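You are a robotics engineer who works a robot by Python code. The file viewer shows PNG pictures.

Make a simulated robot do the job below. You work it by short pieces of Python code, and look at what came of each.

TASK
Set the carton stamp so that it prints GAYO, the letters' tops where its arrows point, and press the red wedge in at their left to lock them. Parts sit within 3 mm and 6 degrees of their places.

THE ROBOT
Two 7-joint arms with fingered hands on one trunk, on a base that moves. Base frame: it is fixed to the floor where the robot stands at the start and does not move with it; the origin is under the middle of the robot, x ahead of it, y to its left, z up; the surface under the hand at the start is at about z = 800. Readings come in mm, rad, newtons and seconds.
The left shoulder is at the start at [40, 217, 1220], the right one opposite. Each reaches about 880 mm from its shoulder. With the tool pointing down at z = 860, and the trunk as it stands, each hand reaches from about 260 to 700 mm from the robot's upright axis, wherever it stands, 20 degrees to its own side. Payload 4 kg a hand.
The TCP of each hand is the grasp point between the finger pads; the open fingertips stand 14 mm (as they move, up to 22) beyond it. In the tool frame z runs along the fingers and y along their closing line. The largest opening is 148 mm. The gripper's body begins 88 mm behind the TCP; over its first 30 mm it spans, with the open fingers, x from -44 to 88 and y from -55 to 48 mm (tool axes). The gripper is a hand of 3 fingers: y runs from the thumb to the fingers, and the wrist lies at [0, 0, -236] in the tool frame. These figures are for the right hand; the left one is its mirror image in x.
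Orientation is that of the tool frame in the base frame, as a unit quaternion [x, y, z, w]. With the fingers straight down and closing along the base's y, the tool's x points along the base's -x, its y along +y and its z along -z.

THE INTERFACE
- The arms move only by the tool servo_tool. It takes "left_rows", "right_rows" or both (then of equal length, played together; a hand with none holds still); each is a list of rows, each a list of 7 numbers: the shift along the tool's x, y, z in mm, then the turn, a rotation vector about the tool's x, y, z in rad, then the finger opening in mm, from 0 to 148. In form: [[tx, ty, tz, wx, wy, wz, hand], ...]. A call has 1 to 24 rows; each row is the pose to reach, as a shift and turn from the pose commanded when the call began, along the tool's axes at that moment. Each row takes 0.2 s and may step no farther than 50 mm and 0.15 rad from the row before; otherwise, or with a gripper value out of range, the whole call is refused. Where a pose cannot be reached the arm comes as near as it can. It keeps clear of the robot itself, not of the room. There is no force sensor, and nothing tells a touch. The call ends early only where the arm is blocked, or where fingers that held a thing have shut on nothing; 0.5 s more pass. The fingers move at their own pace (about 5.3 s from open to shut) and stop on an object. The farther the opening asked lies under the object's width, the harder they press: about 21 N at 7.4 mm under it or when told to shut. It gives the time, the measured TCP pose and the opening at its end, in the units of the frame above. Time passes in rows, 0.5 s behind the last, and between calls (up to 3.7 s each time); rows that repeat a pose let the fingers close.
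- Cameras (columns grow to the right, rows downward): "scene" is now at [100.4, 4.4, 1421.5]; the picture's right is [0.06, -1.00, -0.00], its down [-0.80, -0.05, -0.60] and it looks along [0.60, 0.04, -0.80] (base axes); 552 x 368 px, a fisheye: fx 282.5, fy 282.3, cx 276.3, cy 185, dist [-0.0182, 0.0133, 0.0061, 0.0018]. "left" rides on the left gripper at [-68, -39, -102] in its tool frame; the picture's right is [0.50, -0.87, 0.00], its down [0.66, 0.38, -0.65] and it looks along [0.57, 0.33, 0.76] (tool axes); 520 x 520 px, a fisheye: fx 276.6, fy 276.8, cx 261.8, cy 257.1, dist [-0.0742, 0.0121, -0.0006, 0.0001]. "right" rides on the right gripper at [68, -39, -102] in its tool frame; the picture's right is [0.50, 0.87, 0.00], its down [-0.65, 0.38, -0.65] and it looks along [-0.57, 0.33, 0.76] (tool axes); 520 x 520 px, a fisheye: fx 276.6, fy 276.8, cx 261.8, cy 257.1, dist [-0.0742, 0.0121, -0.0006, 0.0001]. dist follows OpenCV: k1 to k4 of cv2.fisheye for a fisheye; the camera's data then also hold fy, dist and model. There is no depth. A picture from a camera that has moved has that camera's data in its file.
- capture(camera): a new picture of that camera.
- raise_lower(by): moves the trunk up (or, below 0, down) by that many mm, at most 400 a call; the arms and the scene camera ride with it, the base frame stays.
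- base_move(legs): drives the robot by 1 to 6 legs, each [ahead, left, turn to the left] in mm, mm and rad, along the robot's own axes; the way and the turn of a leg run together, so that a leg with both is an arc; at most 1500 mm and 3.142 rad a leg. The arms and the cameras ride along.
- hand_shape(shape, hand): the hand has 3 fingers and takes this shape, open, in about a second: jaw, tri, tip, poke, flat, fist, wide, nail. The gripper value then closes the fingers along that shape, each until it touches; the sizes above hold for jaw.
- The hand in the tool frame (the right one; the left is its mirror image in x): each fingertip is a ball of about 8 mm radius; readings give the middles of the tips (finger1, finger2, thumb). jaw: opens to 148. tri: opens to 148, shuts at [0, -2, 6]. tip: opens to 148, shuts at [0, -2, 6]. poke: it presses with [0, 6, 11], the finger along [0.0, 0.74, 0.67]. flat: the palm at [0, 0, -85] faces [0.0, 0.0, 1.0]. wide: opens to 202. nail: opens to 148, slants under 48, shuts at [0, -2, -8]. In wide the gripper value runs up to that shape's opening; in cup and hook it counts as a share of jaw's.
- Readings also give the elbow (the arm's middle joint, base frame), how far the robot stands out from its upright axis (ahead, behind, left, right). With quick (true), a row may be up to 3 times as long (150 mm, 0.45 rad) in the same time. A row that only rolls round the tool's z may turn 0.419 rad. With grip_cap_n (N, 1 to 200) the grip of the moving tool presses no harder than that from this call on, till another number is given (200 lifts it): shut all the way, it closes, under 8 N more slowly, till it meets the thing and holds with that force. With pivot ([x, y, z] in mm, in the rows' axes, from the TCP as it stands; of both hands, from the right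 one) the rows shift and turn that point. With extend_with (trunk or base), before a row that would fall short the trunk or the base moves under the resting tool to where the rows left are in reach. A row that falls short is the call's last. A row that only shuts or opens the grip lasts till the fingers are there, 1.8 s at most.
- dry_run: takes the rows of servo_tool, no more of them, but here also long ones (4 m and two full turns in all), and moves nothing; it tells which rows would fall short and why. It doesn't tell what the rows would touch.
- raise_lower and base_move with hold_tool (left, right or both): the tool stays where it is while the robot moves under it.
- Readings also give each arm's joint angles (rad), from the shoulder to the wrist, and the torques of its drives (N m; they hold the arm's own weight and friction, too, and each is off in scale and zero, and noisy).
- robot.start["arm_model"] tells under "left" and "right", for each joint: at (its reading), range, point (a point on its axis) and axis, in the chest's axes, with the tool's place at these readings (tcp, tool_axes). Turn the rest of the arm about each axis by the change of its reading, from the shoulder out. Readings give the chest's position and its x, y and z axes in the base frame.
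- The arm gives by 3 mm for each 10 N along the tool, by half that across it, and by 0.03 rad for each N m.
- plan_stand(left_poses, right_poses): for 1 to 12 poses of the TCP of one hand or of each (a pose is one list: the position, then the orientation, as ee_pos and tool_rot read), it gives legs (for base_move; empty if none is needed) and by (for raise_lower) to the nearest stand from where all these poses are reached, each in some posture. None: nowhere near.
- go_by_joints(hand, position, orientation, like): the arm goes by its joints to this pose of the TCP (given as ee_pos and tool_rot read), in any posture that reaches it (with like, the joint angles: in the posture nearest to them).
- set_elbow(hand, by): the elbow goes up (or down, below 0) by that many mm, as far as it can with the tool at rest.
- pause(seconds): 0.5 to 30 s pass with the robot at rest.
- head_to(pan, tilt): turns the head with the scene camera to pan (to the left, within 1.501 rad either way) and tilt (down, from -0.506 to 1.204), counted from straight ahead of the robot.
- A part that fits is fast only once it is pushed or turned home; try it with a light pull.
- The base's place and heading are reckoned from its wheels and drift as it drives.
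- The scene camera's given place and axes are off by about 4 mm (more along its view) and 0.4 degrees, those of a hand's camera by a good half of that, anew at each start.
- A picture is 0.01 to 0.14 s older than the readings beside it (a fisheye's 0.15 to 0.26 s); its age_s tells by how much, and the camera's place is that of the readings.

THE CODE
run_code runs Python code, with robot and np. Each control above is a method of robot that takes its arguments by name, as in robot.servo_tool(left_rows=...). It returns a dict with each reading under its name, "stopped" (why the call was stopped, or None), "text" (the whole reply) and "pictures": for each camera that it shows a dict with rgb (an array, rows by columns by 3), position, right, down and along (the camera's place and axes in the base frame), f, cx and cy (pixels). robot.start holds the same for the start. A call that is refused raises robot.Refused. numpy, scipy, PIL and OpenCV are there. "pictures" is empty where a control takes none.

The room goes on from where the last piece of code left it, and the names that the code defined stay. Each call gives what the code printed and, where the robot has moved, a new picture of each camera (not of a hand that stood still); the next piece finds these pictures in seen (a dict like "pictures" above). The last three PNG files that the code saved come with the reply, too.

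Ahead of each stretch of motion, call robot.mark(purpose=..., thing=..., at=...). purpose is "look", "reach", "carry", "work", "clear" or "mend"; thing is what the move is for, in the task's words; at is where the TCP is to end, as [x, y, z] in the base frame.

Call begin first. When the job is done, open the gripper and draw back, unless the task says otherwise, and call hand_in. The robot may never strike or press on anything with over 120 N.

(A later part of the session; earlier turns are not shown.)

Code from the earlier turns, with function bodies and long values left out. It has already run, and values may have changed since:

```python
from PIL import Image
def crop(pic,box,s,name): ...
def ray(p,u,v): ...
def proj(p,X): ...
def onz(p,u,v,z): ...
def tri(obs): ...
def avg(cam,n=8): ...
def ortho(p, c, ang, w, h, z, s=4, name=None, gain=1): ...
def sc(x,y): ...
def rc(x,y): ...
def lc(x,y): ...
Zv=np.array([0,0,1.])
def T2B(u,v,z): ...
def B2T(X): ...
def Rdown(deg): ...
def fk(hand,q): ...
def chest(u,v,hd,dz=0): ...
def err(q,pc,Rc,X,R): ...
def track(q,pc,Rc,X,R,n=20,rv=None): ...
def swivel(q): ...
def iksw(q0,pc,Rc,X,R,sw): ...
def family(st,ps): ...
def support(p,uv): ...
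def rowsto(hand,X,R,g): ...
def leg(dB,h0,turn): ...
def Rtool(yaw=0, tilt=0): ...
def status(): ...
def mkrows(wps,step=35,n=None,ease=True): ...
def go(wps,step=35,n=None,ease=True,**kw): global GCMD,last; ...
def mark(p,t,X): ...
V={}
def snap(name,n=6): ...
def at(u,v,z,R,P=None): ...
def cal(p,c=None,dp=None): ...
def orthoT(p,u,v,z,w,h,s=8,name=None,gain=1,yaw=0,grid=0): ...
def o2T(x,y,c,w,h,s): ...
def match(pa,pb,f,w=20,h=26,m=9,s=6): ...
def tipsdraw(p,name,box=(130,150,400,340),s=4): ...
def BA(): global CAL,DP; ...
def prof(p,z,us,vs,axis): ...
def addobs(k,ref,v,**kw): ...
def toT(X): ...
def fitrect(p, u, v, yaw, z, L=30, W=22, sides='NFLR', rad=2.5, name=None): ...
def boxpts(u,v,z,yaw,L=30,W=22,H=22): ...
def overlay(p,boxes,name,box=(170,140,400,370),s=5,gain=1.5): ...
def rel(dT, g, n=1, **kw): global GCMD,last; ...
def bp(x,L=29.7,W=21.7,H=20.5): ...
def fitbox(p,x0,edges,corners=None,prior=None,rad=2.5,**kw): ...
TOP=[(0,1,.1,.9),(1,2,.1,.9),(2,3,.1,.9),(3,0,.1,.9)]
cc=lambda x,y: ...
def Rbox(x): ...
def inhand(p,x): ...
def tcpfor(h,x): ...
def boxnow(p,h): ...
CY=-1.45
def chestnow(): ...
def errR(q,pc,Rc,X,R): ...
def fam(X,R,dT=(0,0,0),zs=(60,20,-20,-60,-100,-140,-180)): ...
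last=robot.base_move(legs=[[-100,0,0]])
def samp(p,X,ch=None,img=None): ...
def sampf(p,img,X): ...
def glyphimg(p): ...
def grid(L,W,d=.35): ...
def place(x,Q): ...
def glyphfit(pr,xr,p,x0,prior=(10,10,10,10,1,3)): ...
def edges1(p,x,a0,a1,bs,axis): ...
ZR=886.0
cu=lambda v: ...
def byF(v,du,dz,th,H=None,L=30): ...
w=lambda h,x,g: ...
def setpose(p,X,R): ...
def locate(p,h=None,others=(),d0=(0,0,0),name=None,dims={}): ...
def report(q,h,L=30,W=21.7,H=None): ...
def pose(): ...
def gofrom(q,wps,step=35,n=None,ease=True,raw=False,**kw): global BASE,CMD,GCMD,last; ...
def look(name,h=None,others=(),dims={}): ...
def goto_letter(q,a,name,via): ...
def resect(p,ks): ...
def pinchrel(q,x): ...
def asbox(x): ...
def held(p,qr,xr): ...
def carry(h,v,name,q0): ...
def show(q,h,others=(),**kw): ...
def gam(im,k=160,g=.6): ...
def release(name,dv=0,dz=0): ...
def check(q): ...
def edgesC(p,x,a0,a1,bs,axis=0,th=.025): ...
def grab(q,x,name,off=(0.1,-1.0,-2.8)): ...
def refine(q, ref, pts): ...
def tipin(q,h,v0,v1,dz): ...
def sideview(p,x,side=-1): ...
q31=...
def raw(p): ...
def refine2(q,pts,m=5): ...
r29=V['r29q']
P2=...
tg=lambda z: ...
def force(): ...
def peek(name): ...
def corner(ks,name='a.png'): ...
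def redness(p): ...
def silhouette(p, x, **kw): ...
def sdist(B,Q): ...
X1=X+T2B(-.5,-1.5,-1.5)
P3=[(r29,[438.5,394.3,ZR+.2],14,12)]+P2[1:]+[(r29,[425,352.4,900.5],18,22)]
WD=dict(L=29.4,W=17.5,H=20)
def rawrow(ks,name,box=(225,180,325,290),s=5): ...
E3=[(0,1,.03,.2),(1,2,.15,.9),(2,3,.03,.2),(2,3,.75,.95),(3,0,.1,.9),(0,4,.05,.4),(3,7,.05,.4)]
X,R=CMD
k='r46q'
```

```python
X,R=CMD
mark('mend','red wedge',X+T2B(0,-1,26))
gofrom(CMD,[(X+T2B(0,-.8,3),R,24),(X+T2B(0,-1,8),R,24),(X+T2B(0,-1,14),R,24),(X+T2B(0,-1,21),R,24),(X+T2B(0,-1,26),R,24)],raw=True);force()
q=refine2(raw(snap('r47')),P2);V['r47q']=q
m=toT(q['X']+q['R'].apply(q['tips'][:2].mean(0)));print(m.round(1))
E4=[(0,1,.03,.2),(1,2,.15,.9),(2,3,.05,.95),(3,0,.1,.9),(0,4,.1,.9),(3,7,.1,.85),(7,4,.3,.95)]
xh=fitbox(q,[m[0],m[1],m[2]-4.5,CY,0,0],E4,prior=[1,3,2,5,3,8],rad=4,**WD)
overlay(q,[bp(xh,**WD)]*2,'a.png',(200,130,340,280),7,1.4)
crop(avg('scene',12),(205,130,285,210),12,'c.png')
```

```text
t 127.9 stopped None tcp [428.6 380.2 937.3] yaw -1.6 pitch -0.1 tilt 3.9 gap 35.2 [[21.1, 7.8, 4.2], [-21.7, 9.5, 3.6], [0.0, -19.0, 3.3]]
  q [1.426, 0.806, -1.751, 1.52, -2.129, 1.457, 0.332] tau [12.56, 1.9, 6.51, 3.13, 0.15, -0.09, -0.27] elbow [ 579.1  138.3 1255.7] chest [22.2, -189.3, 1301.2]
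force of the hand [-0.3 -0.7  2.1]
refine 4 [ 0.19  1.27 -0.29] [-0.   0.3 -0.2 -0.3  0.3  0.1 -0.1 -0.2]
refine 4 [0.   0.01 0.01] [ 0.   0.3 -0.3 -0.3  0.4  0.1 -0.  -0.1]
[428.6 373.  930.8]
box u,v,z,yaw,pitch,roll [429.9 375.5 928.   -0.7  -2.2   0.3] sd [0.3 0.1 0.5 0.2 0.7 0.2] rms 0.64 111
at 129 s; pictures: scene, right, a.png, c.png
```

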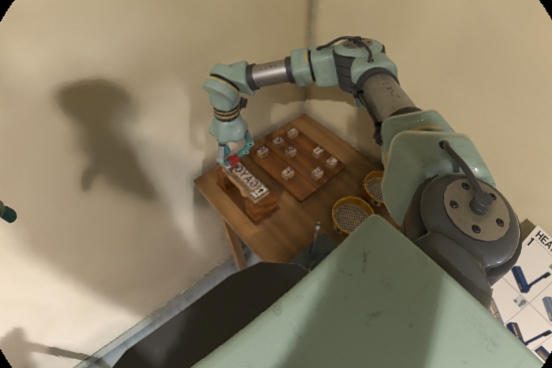

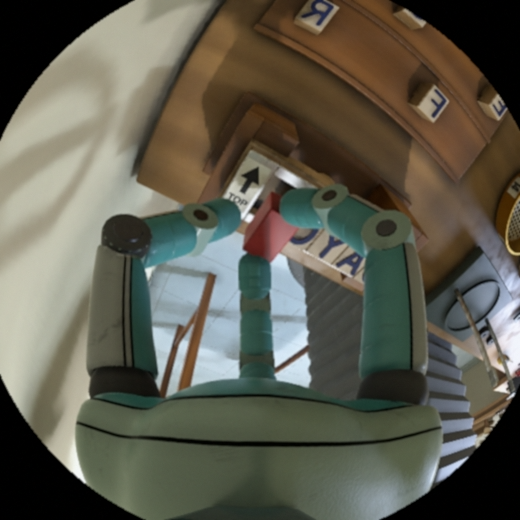

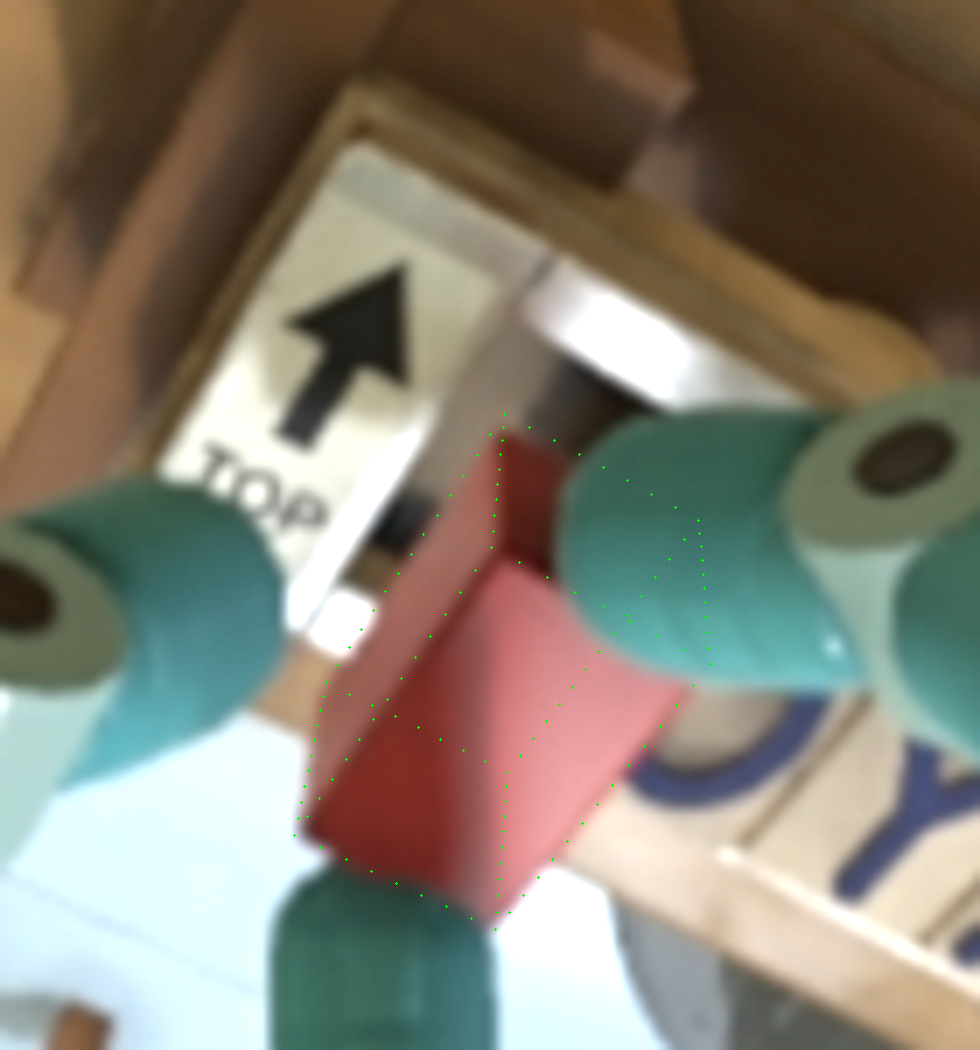

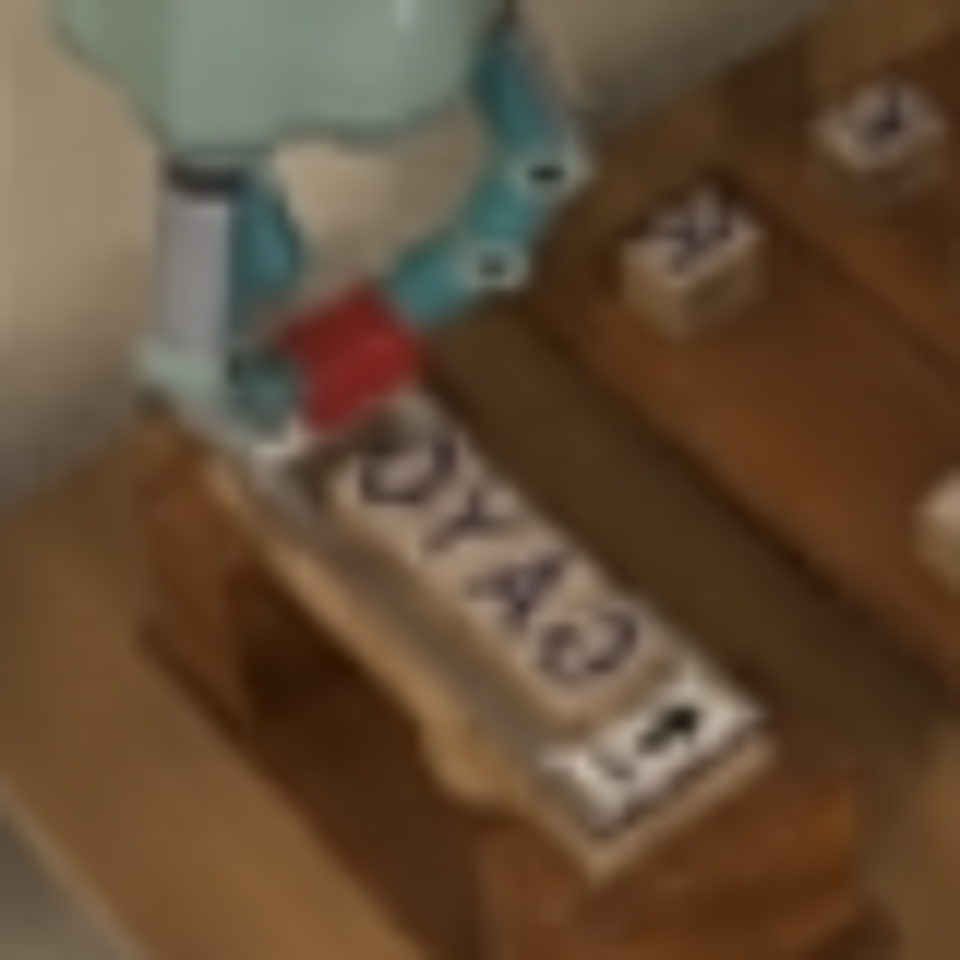

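```python
WD=dict(L=29.3,W=17.5,H=19.2)
print('control');fitbox(q31,[370.4,157.2,817,25,0,0],E4,prior=[1,3,2,5,3,8],**WD)
xh=fitbox(q,xh,E4,prior=[1,3,2,5,3,8],**WD)
c=toT(cal(q)['position']);s=(m[0]+.2-c[0])/(xh[0]-c[0]);xh[:3]=c+(xh[:3]-c)*s;xh[3]-=.6;xh[4]*=.3;print(xh.round(1))
hW=inhand(q,xh)
mark('carry','red wedge',tcpfor(hW,[cu(373.5),373.5,897,CY,0,0])[0])
if gofrom(q,[w(hW,[cu(373.5),373.7,918,CY,0,0],24),w(hW,[cu(373.5),373.5,907,CY,0,0],24)],step=5):
    q=refine2(raw(snap('r48')),P2);V['r48q']=q;report(q,hW,**WD);print(toT(q['X']-CMD[0]).round(1),B2T(cal(q)['position']))
    Image.fromarray(gam(orthoT(cal(q),428,375,ZR,66,60,16,None,1,grid=5),220,.7)).save('c.png')
    rawrow(['r47q','r48q'],'a.png')
```

```text
control
box u,v,z,yaw,pitch,roll [370.4 156.6 816.   26.2   0.1   1. ] sd [0.2 0.2 0.4 0.2 0.5 0.2] rms 0.49 106
box u,v,z,yaw,pitch,roll [430.1 375.5 928.2  -0.5  -2.1   0.8] sd [0.3 0.1 0.5 0.2 0.7 0.2] rms 0.59 109
[428.8 374.8 926.1  -1.1  -0.6   0.8]
t 130.3 stopped None tcp [428.1 380.  918.6] yaw -1.9 pitch -0.7 tilt 3.3 gap 35.2 [[21.1, 7.8, 4.2], [-21.7, 9.5, 3.6], [0.0, -19.0, 3.3]]
  q [1.388, 0.796, -1.745, 1.487, -2.122, 1.428, 0.33] tau [11.93, 2.37, 6.54, 3.14, 0.07, -0.27, -0.3] elbow [ 575.8  140.6 1246.2] chest [22.3, -189.3, 1301.2]
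refine 4 [-0.34  0.8   1.09] [ 0.2 -0.2 -0.7 -0.1  0.1  0.3  0.1 -0. ]
refine 4 [0.05 0.06 0.05] [ 0.2 -0.2 -0.6 -0.1  0.   0.3  0.1  0.1]
box [427.98 373.49 909.18  -1.4   -0.16   0.2 ] bottom corners in stamp axes (FL,FR,NR,NL) [[14.2, 52.9, 4.1], [14.2, 35.4, 4.0], [-15.1, 35.4, 3.9], [-15.1, 52.9, 4.0]]
[-0.6 -0.   2.2] [ 501.2  410.6 1024. ]
at 130 s; pictures: scene, right, c.png, a.png
```

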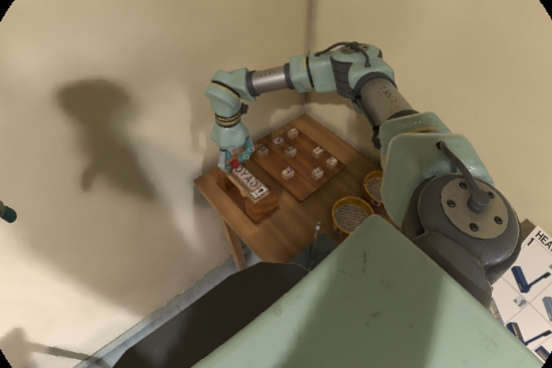

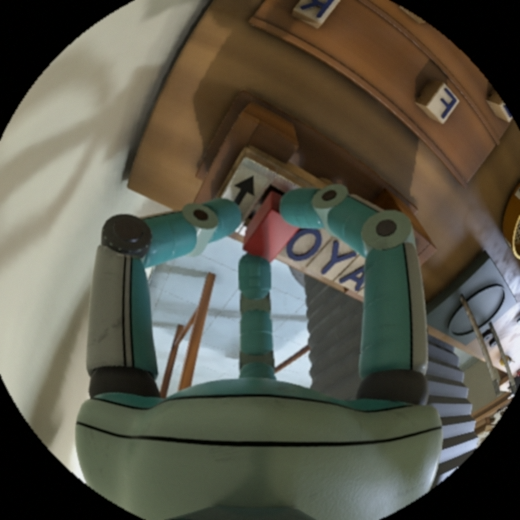

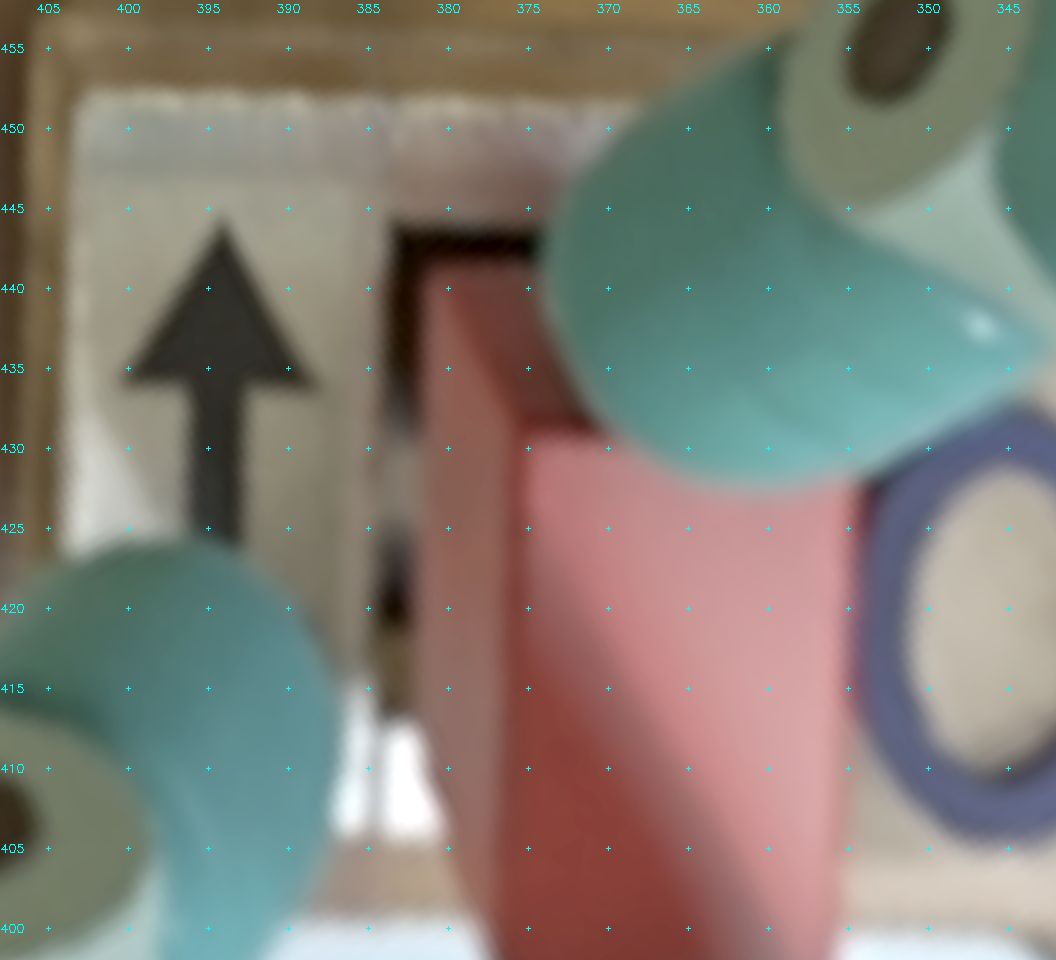

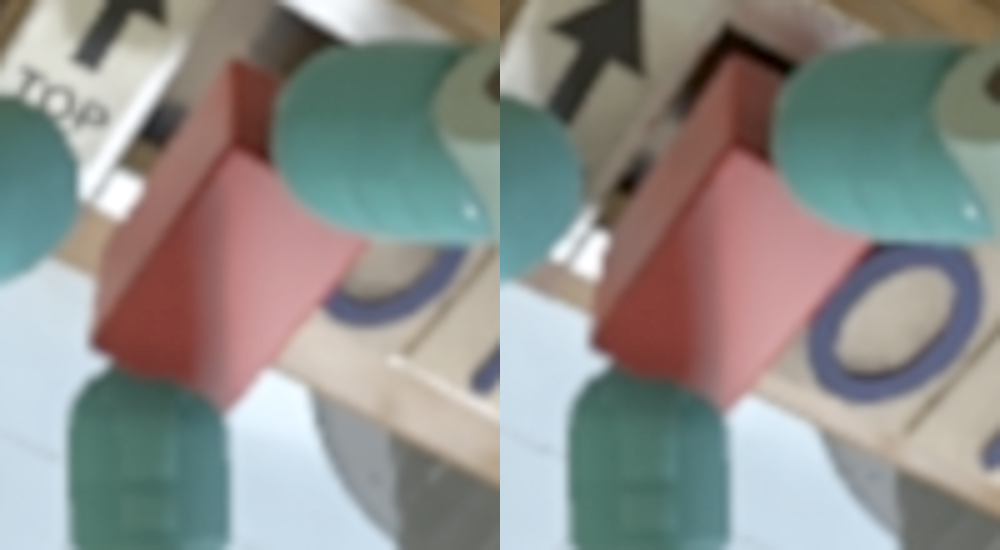

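```python
p=snap('r49')
Image.fromarray(gam(np.array(Image.fromarray(p['rgb']).crop((150,110,400,340)).resize((1250,1150),Image.BICUBIC)),230,.7)).save('a.png')
crop(avg('scene',12),(205,130,285,210),12,'c.png')
Image.fromarray(p['rgb']).resize((1040,1040),Image.BICUBIC).save('b.png')
report(q,hW,**WD)
print(list(V.keys()))
```

```text
box [427.98 373.49 909.18  -1.4   -0.16   0.2 ] bottom corners in stamp axes (FL,FR,NR,NL) [[14.2, 52.9, 4.1], [14.2, 35.4, 4.0], [-15.1, 35.4, 3.9], [-15.1, 52.9, 4.0]]
['r1', 'r2', 'r3', 'r4', 'r5', 'r6', 'r7', 'r8', 'r9', 'r10', 'r11', 'r11q', 'r12', 'r12q', 'r13', 'r14', 'r15', 'r15q', 'r16', 'r16q', 'r17', 'r17q', 'r18', 'r18q', 'r19', 'r19q', 'r20', 'r21', 'r22', 'r22q', 'r23', 'r23q', 'r24', 'r24q', 'r25', 'r26', 'r27', 'r27q', 'r28', 'r28q', 'r29', 'r29q', 'r30', 'r31', 'r32', 'r33', 'r33q', 'r34', 'r35', 'r36', 'r36q', 'r37', 'r38', 'r38q', 'r37q', 'r39', 'r39q', 'r40', 'r40q', 'r41', 'r41q', 'r42', 'r42q', 'r43', 'r43q', 'r44', 'r44q', 'r45', 'r45q', 'r46', 'r46q', 'r47', 'r47q', 'r48', 'r48q', 'r49']
at 133 s; pictures: a.png, c.png, b.png
```

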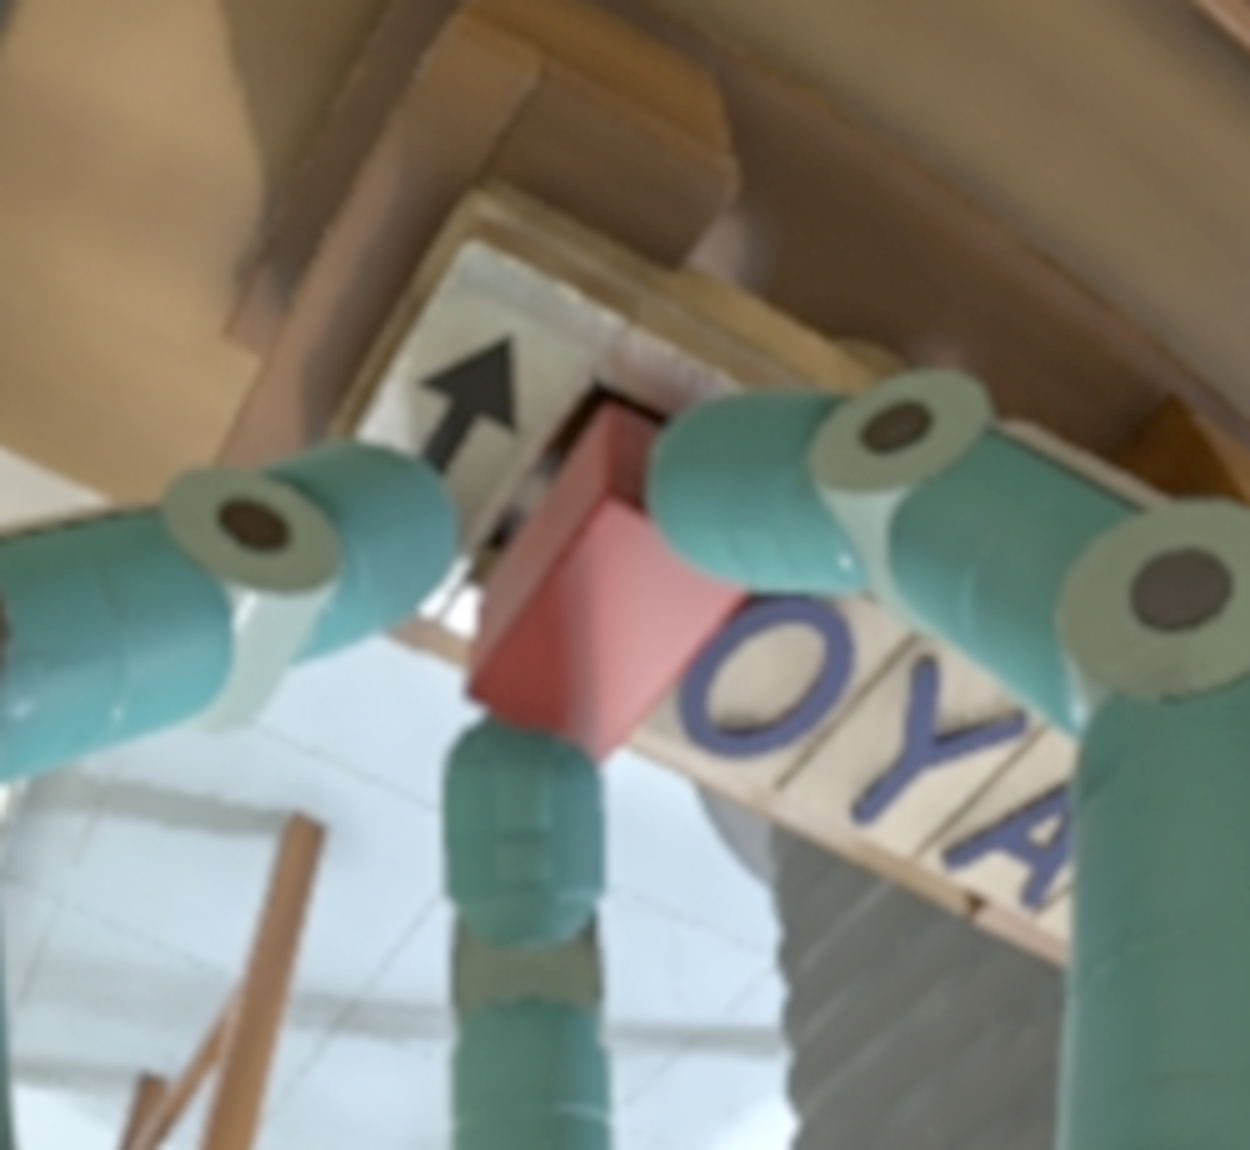

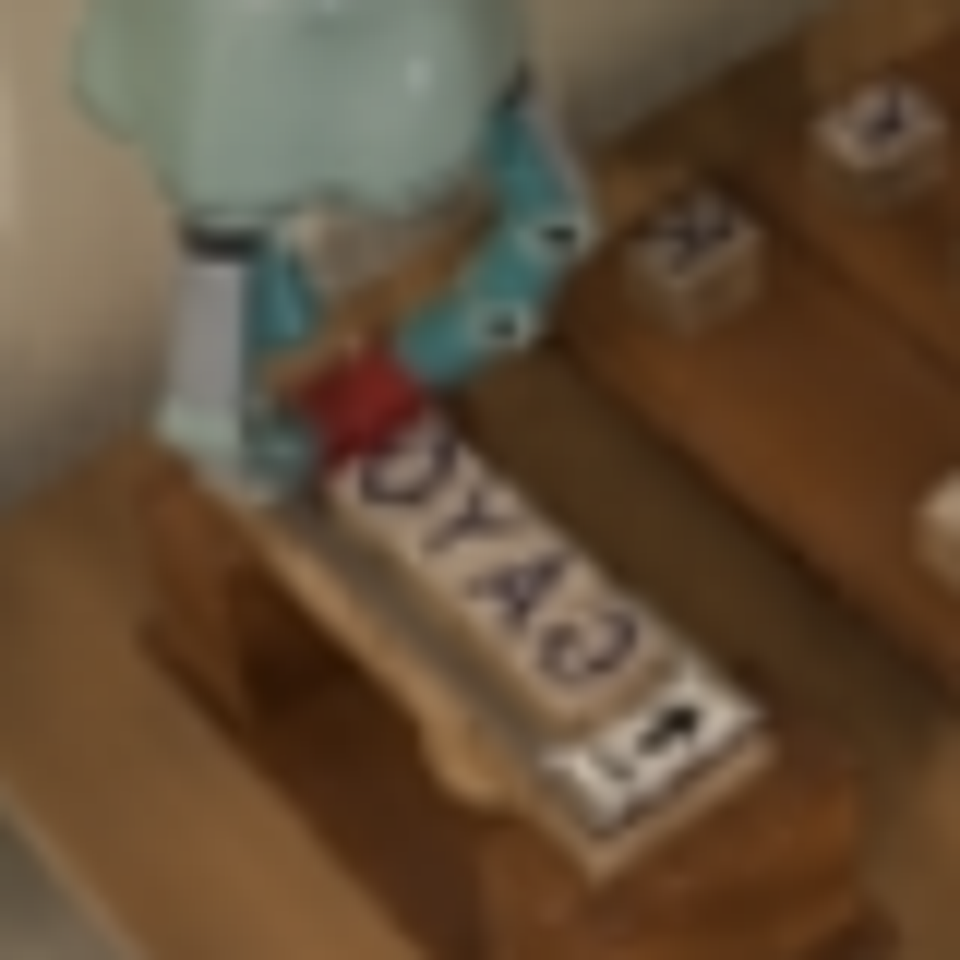

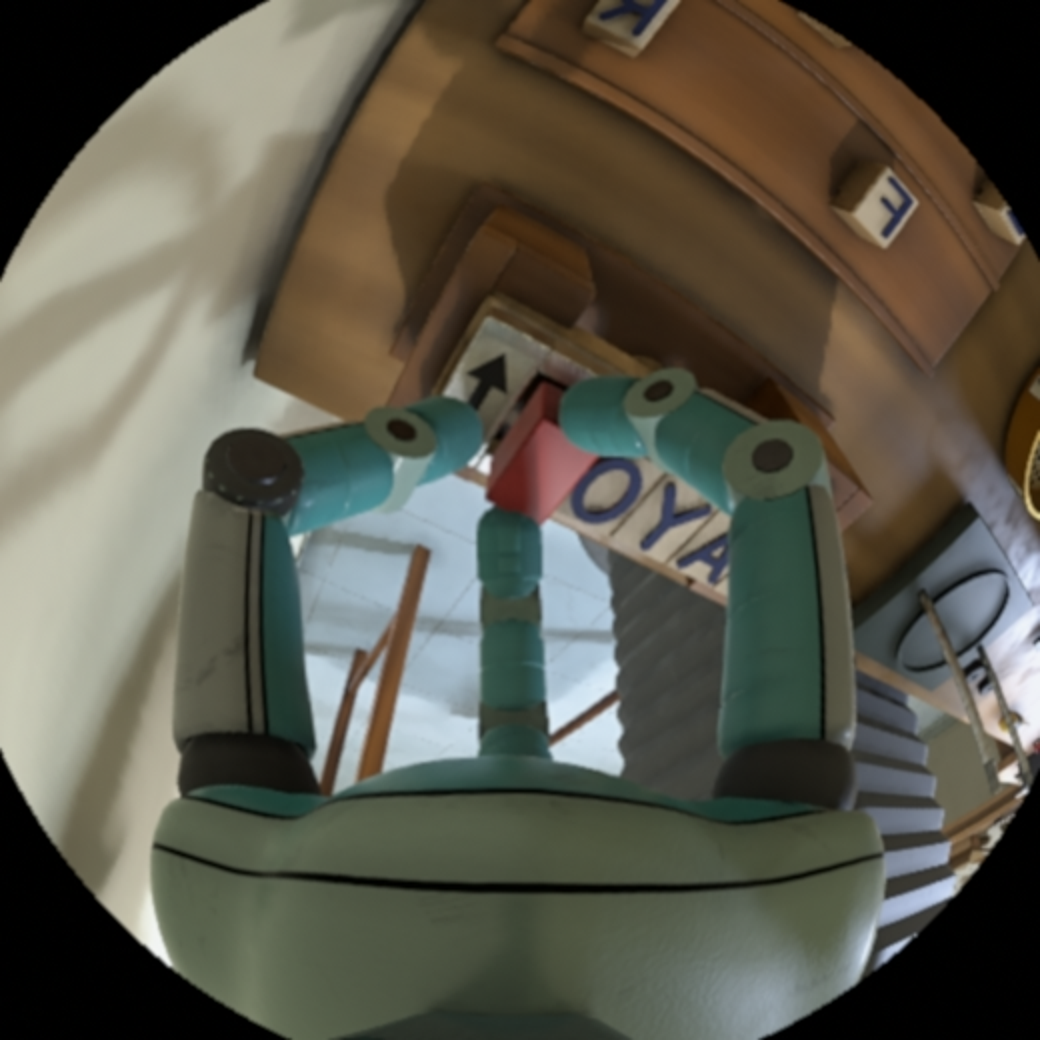

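```python
from PIL import ImageDraw
def sheet(ks,name,f,nc=4):
    ims=[]
    for k in ks:
        im=Image.fromarray(f(k));ImageDraw.Draw(im).text((4,4),k,fill=(255,255,0));ims.append(np.array(im))
    while len(ims)%nc: ims.append(np.zeros_like(ims[0]))
    Image.fromarray(np.vstack([np.hstack(ims[i:i+nc]) for i in range(0,len(ims),nc)])).save(name)
fr=lambda k,box=(215,165,335,295),s=3.5:gam(np.array(Image.fromarray(V[k]['rgb']).crop(box).resize((int((box[2]-box[0])*s),int((box[3]-box[1])*s)),Image.BICUBIC)),230,.7)
sheet(['r%d'%i for i in range(28,40)],'a.png',fr)
sheet(['r%d'%i for i in range(40,50)],'b.png',fr)
```

```text
at 133 s; pictures: a.png, b.png
```

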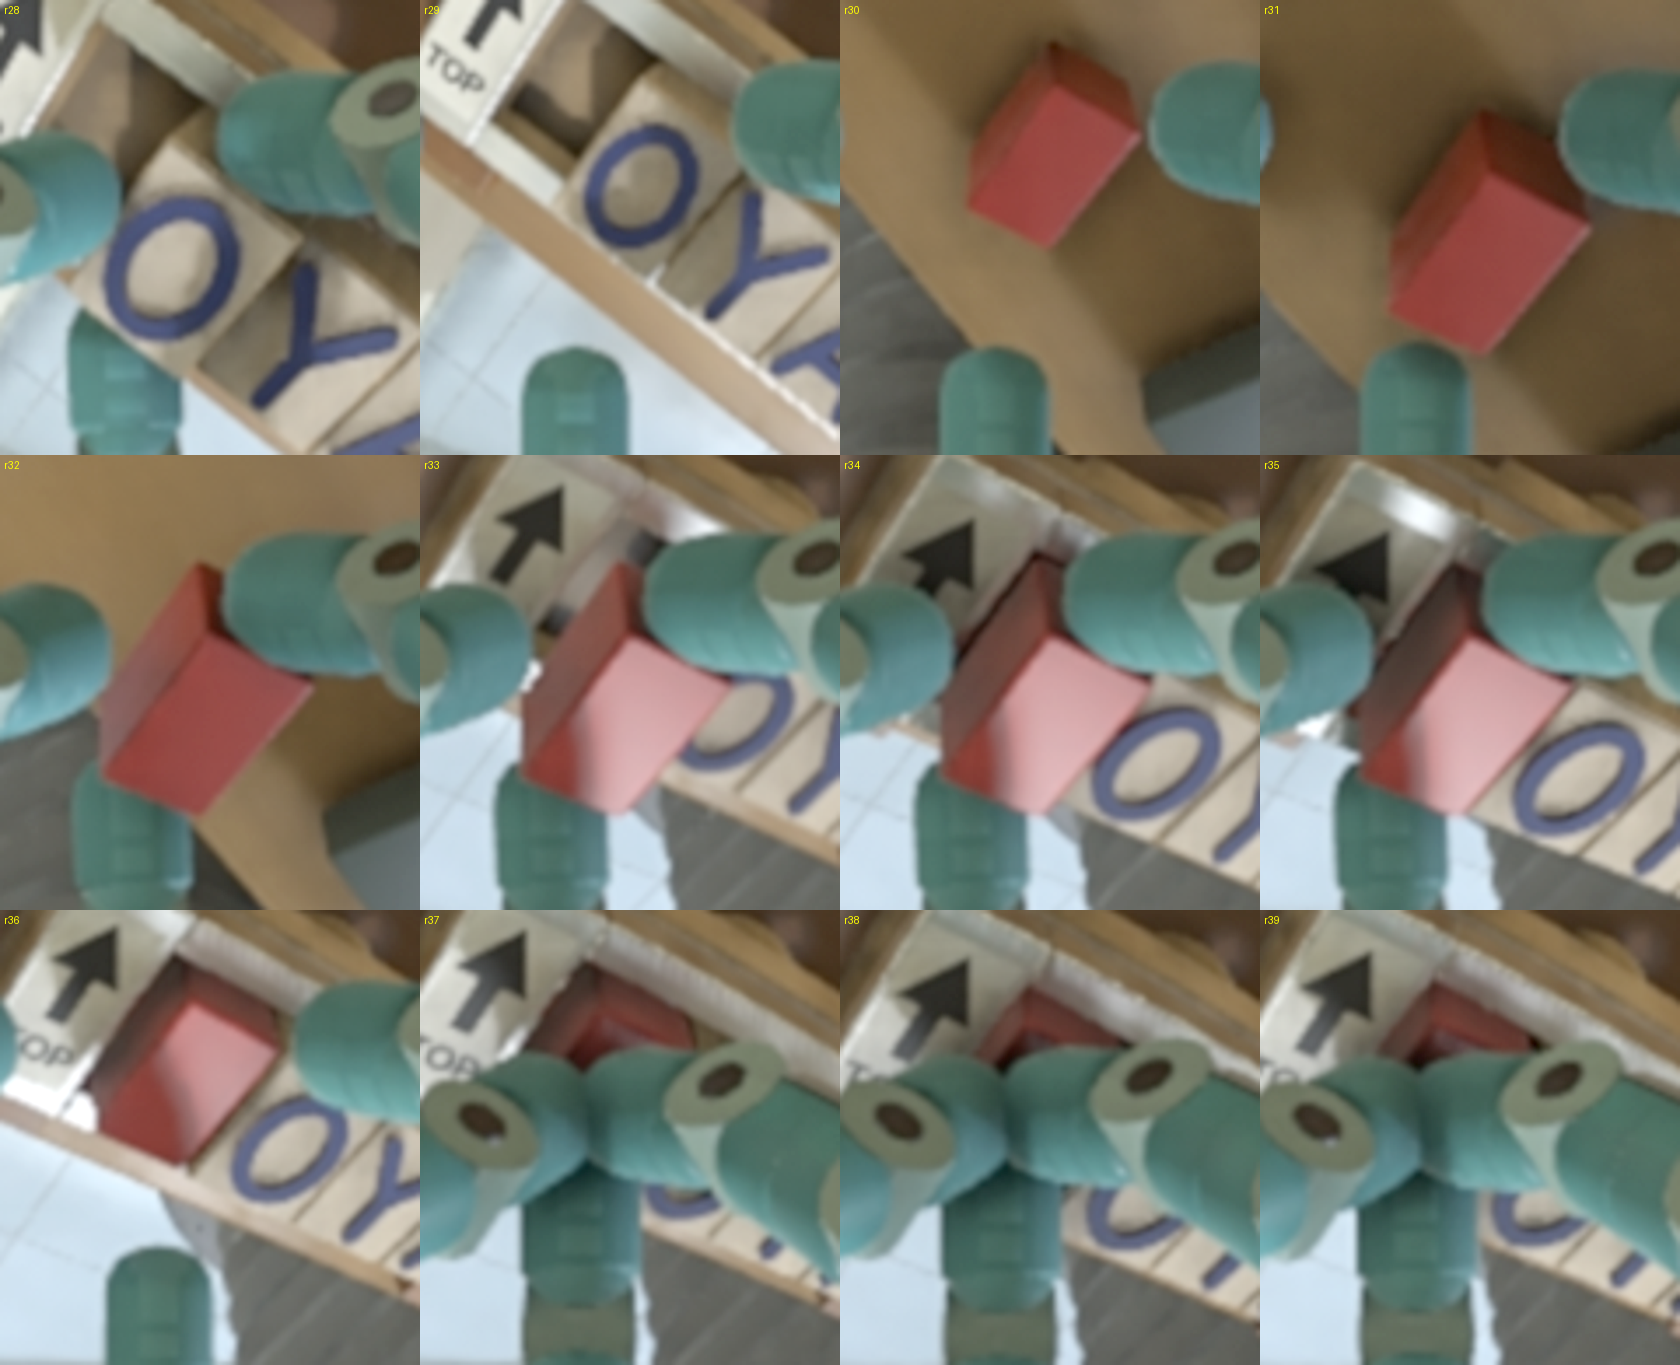

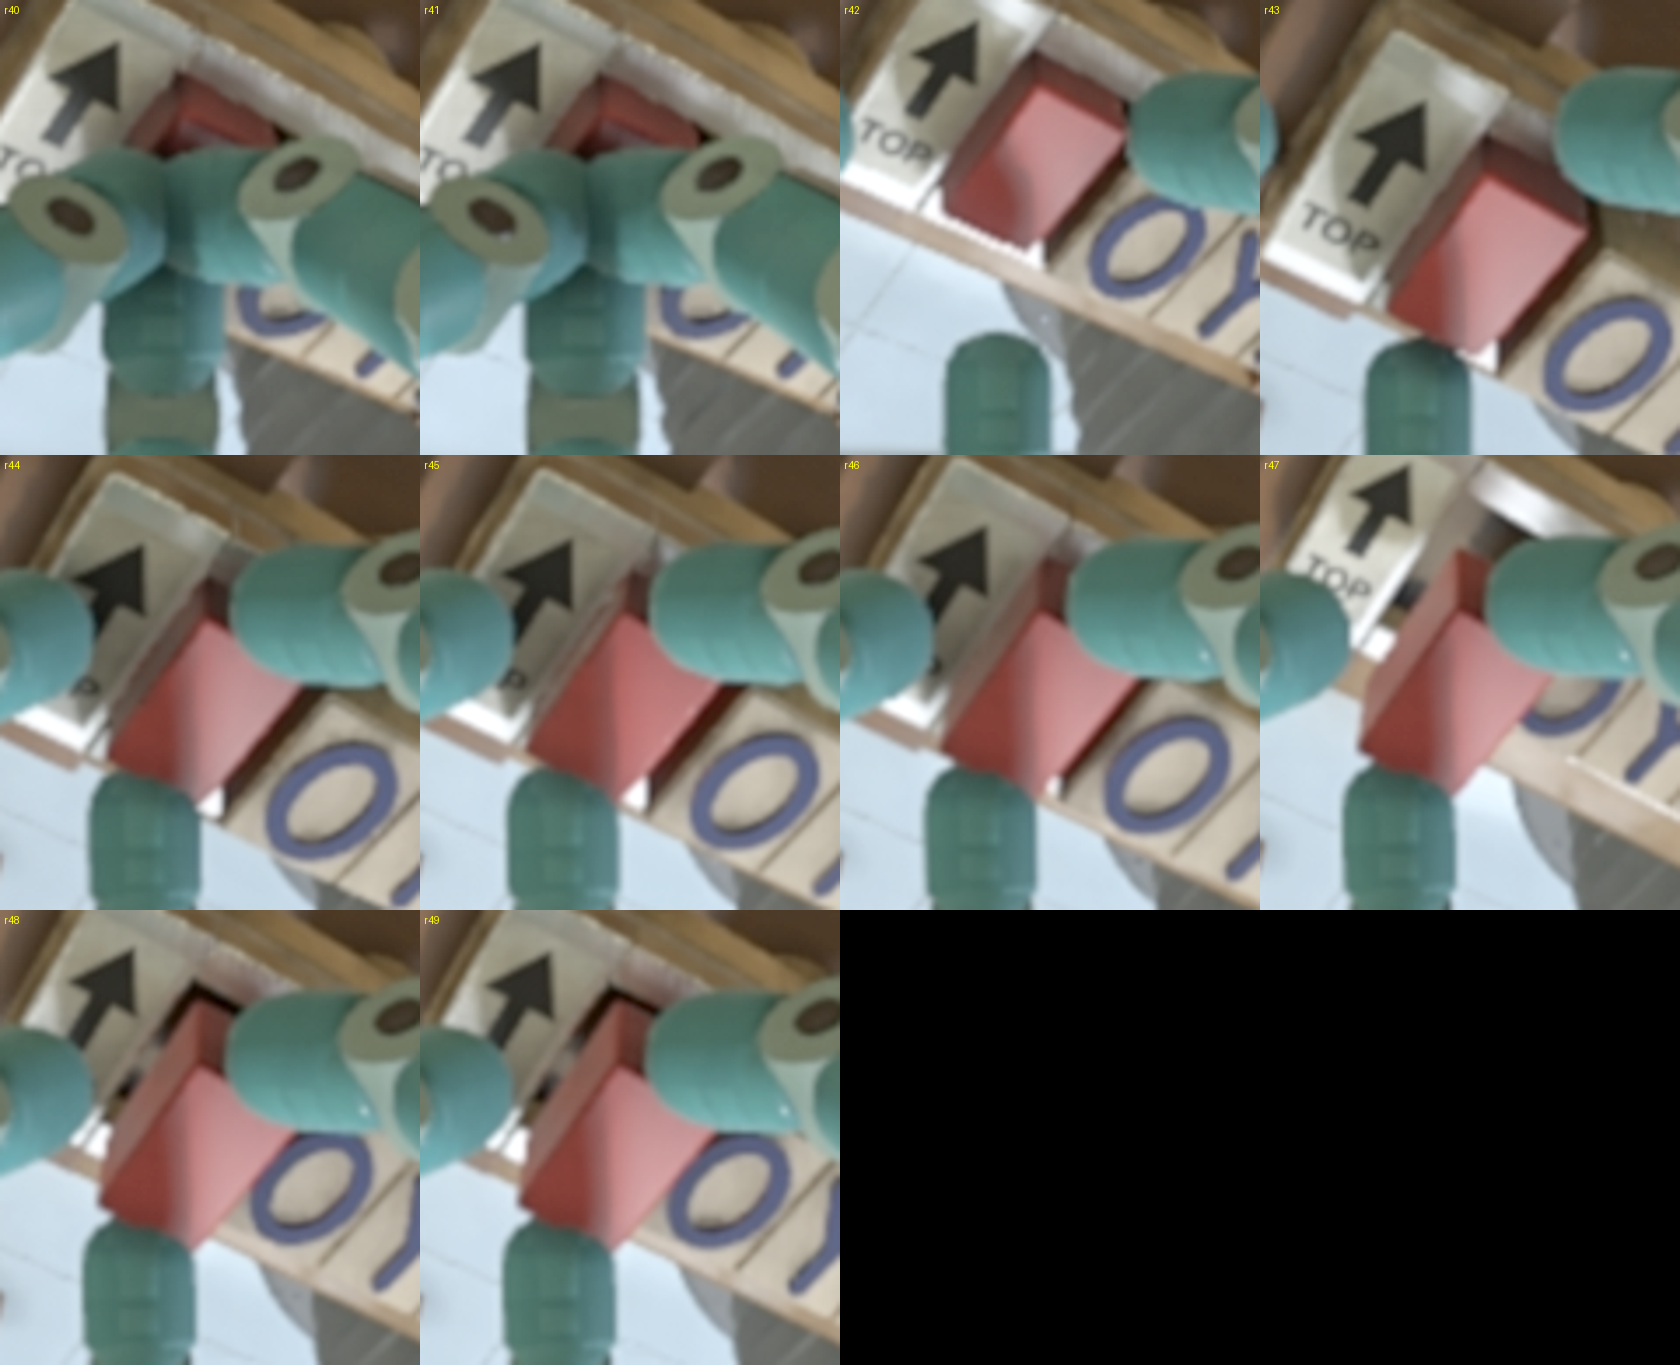

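```python
wps=[w(hW,[cu(373.5),373.5,z,CY,0,0],24) for z in (906,903,900,897.5,896)]
tau0=np.array(last['right_joint torques'])
mark('mend','red wedge',wps[-1][0])
gofrom(q,wps,raw=True)
force()
p=snap('r50');q=refine2(raw(p),P2);V['r50q']=q
report(q,hW,**WD)
sheet(['r49','r50','r35','r46'],'a.png',lambda k:fr(k,s=6),2)
crop(avg('scene',12),(205,130,285,210),12,'c.png')
```

```text
t 134.5 stopped None tcp [429.9 380.  906.9] yaw -2.0 pitch -1.2 tilt 2.9 gap 35.2 [[20.2, 7.9, 3.6], [-21.7, 9.5, 3.6], [0.0, -19.0, 3.3]]
  q [1.361, 0.785, -1.74, 1.456, -2.112, 1.405, 0.316] tau [11.71, 2.1, 6.36, 2.52, -0.11, -0.16, -0.21] elbow [ 573.   138.1 1237. ] chest [22.1, -189.2, 1301.2]
force of the hand [ 0.6  0.1 -0.6]
refine 4 [-0.51  0.95  0.58] [ 0.4 -0.4 -2.   0.3  0.1  0.1 -0.  -0. ]
refine 4 [-0.02  0.01  0.  ] [ 0.5 -0.4 -1.8  0.2  0.   0.1  0.  -0. ]
box [428.82 373.62 896.94  -1.41   0.28  -0.24] bottom corners in stamp axes (FL,FR,NR,NL) [[14.9, 52.9, -8.4], [14.9, 35.4, -8.3], [-14.4, 35.4, -8.2], [-14.4, 52.9, -8.2]]
at 136 s; pictures: scene, right, a.png, c.png
```

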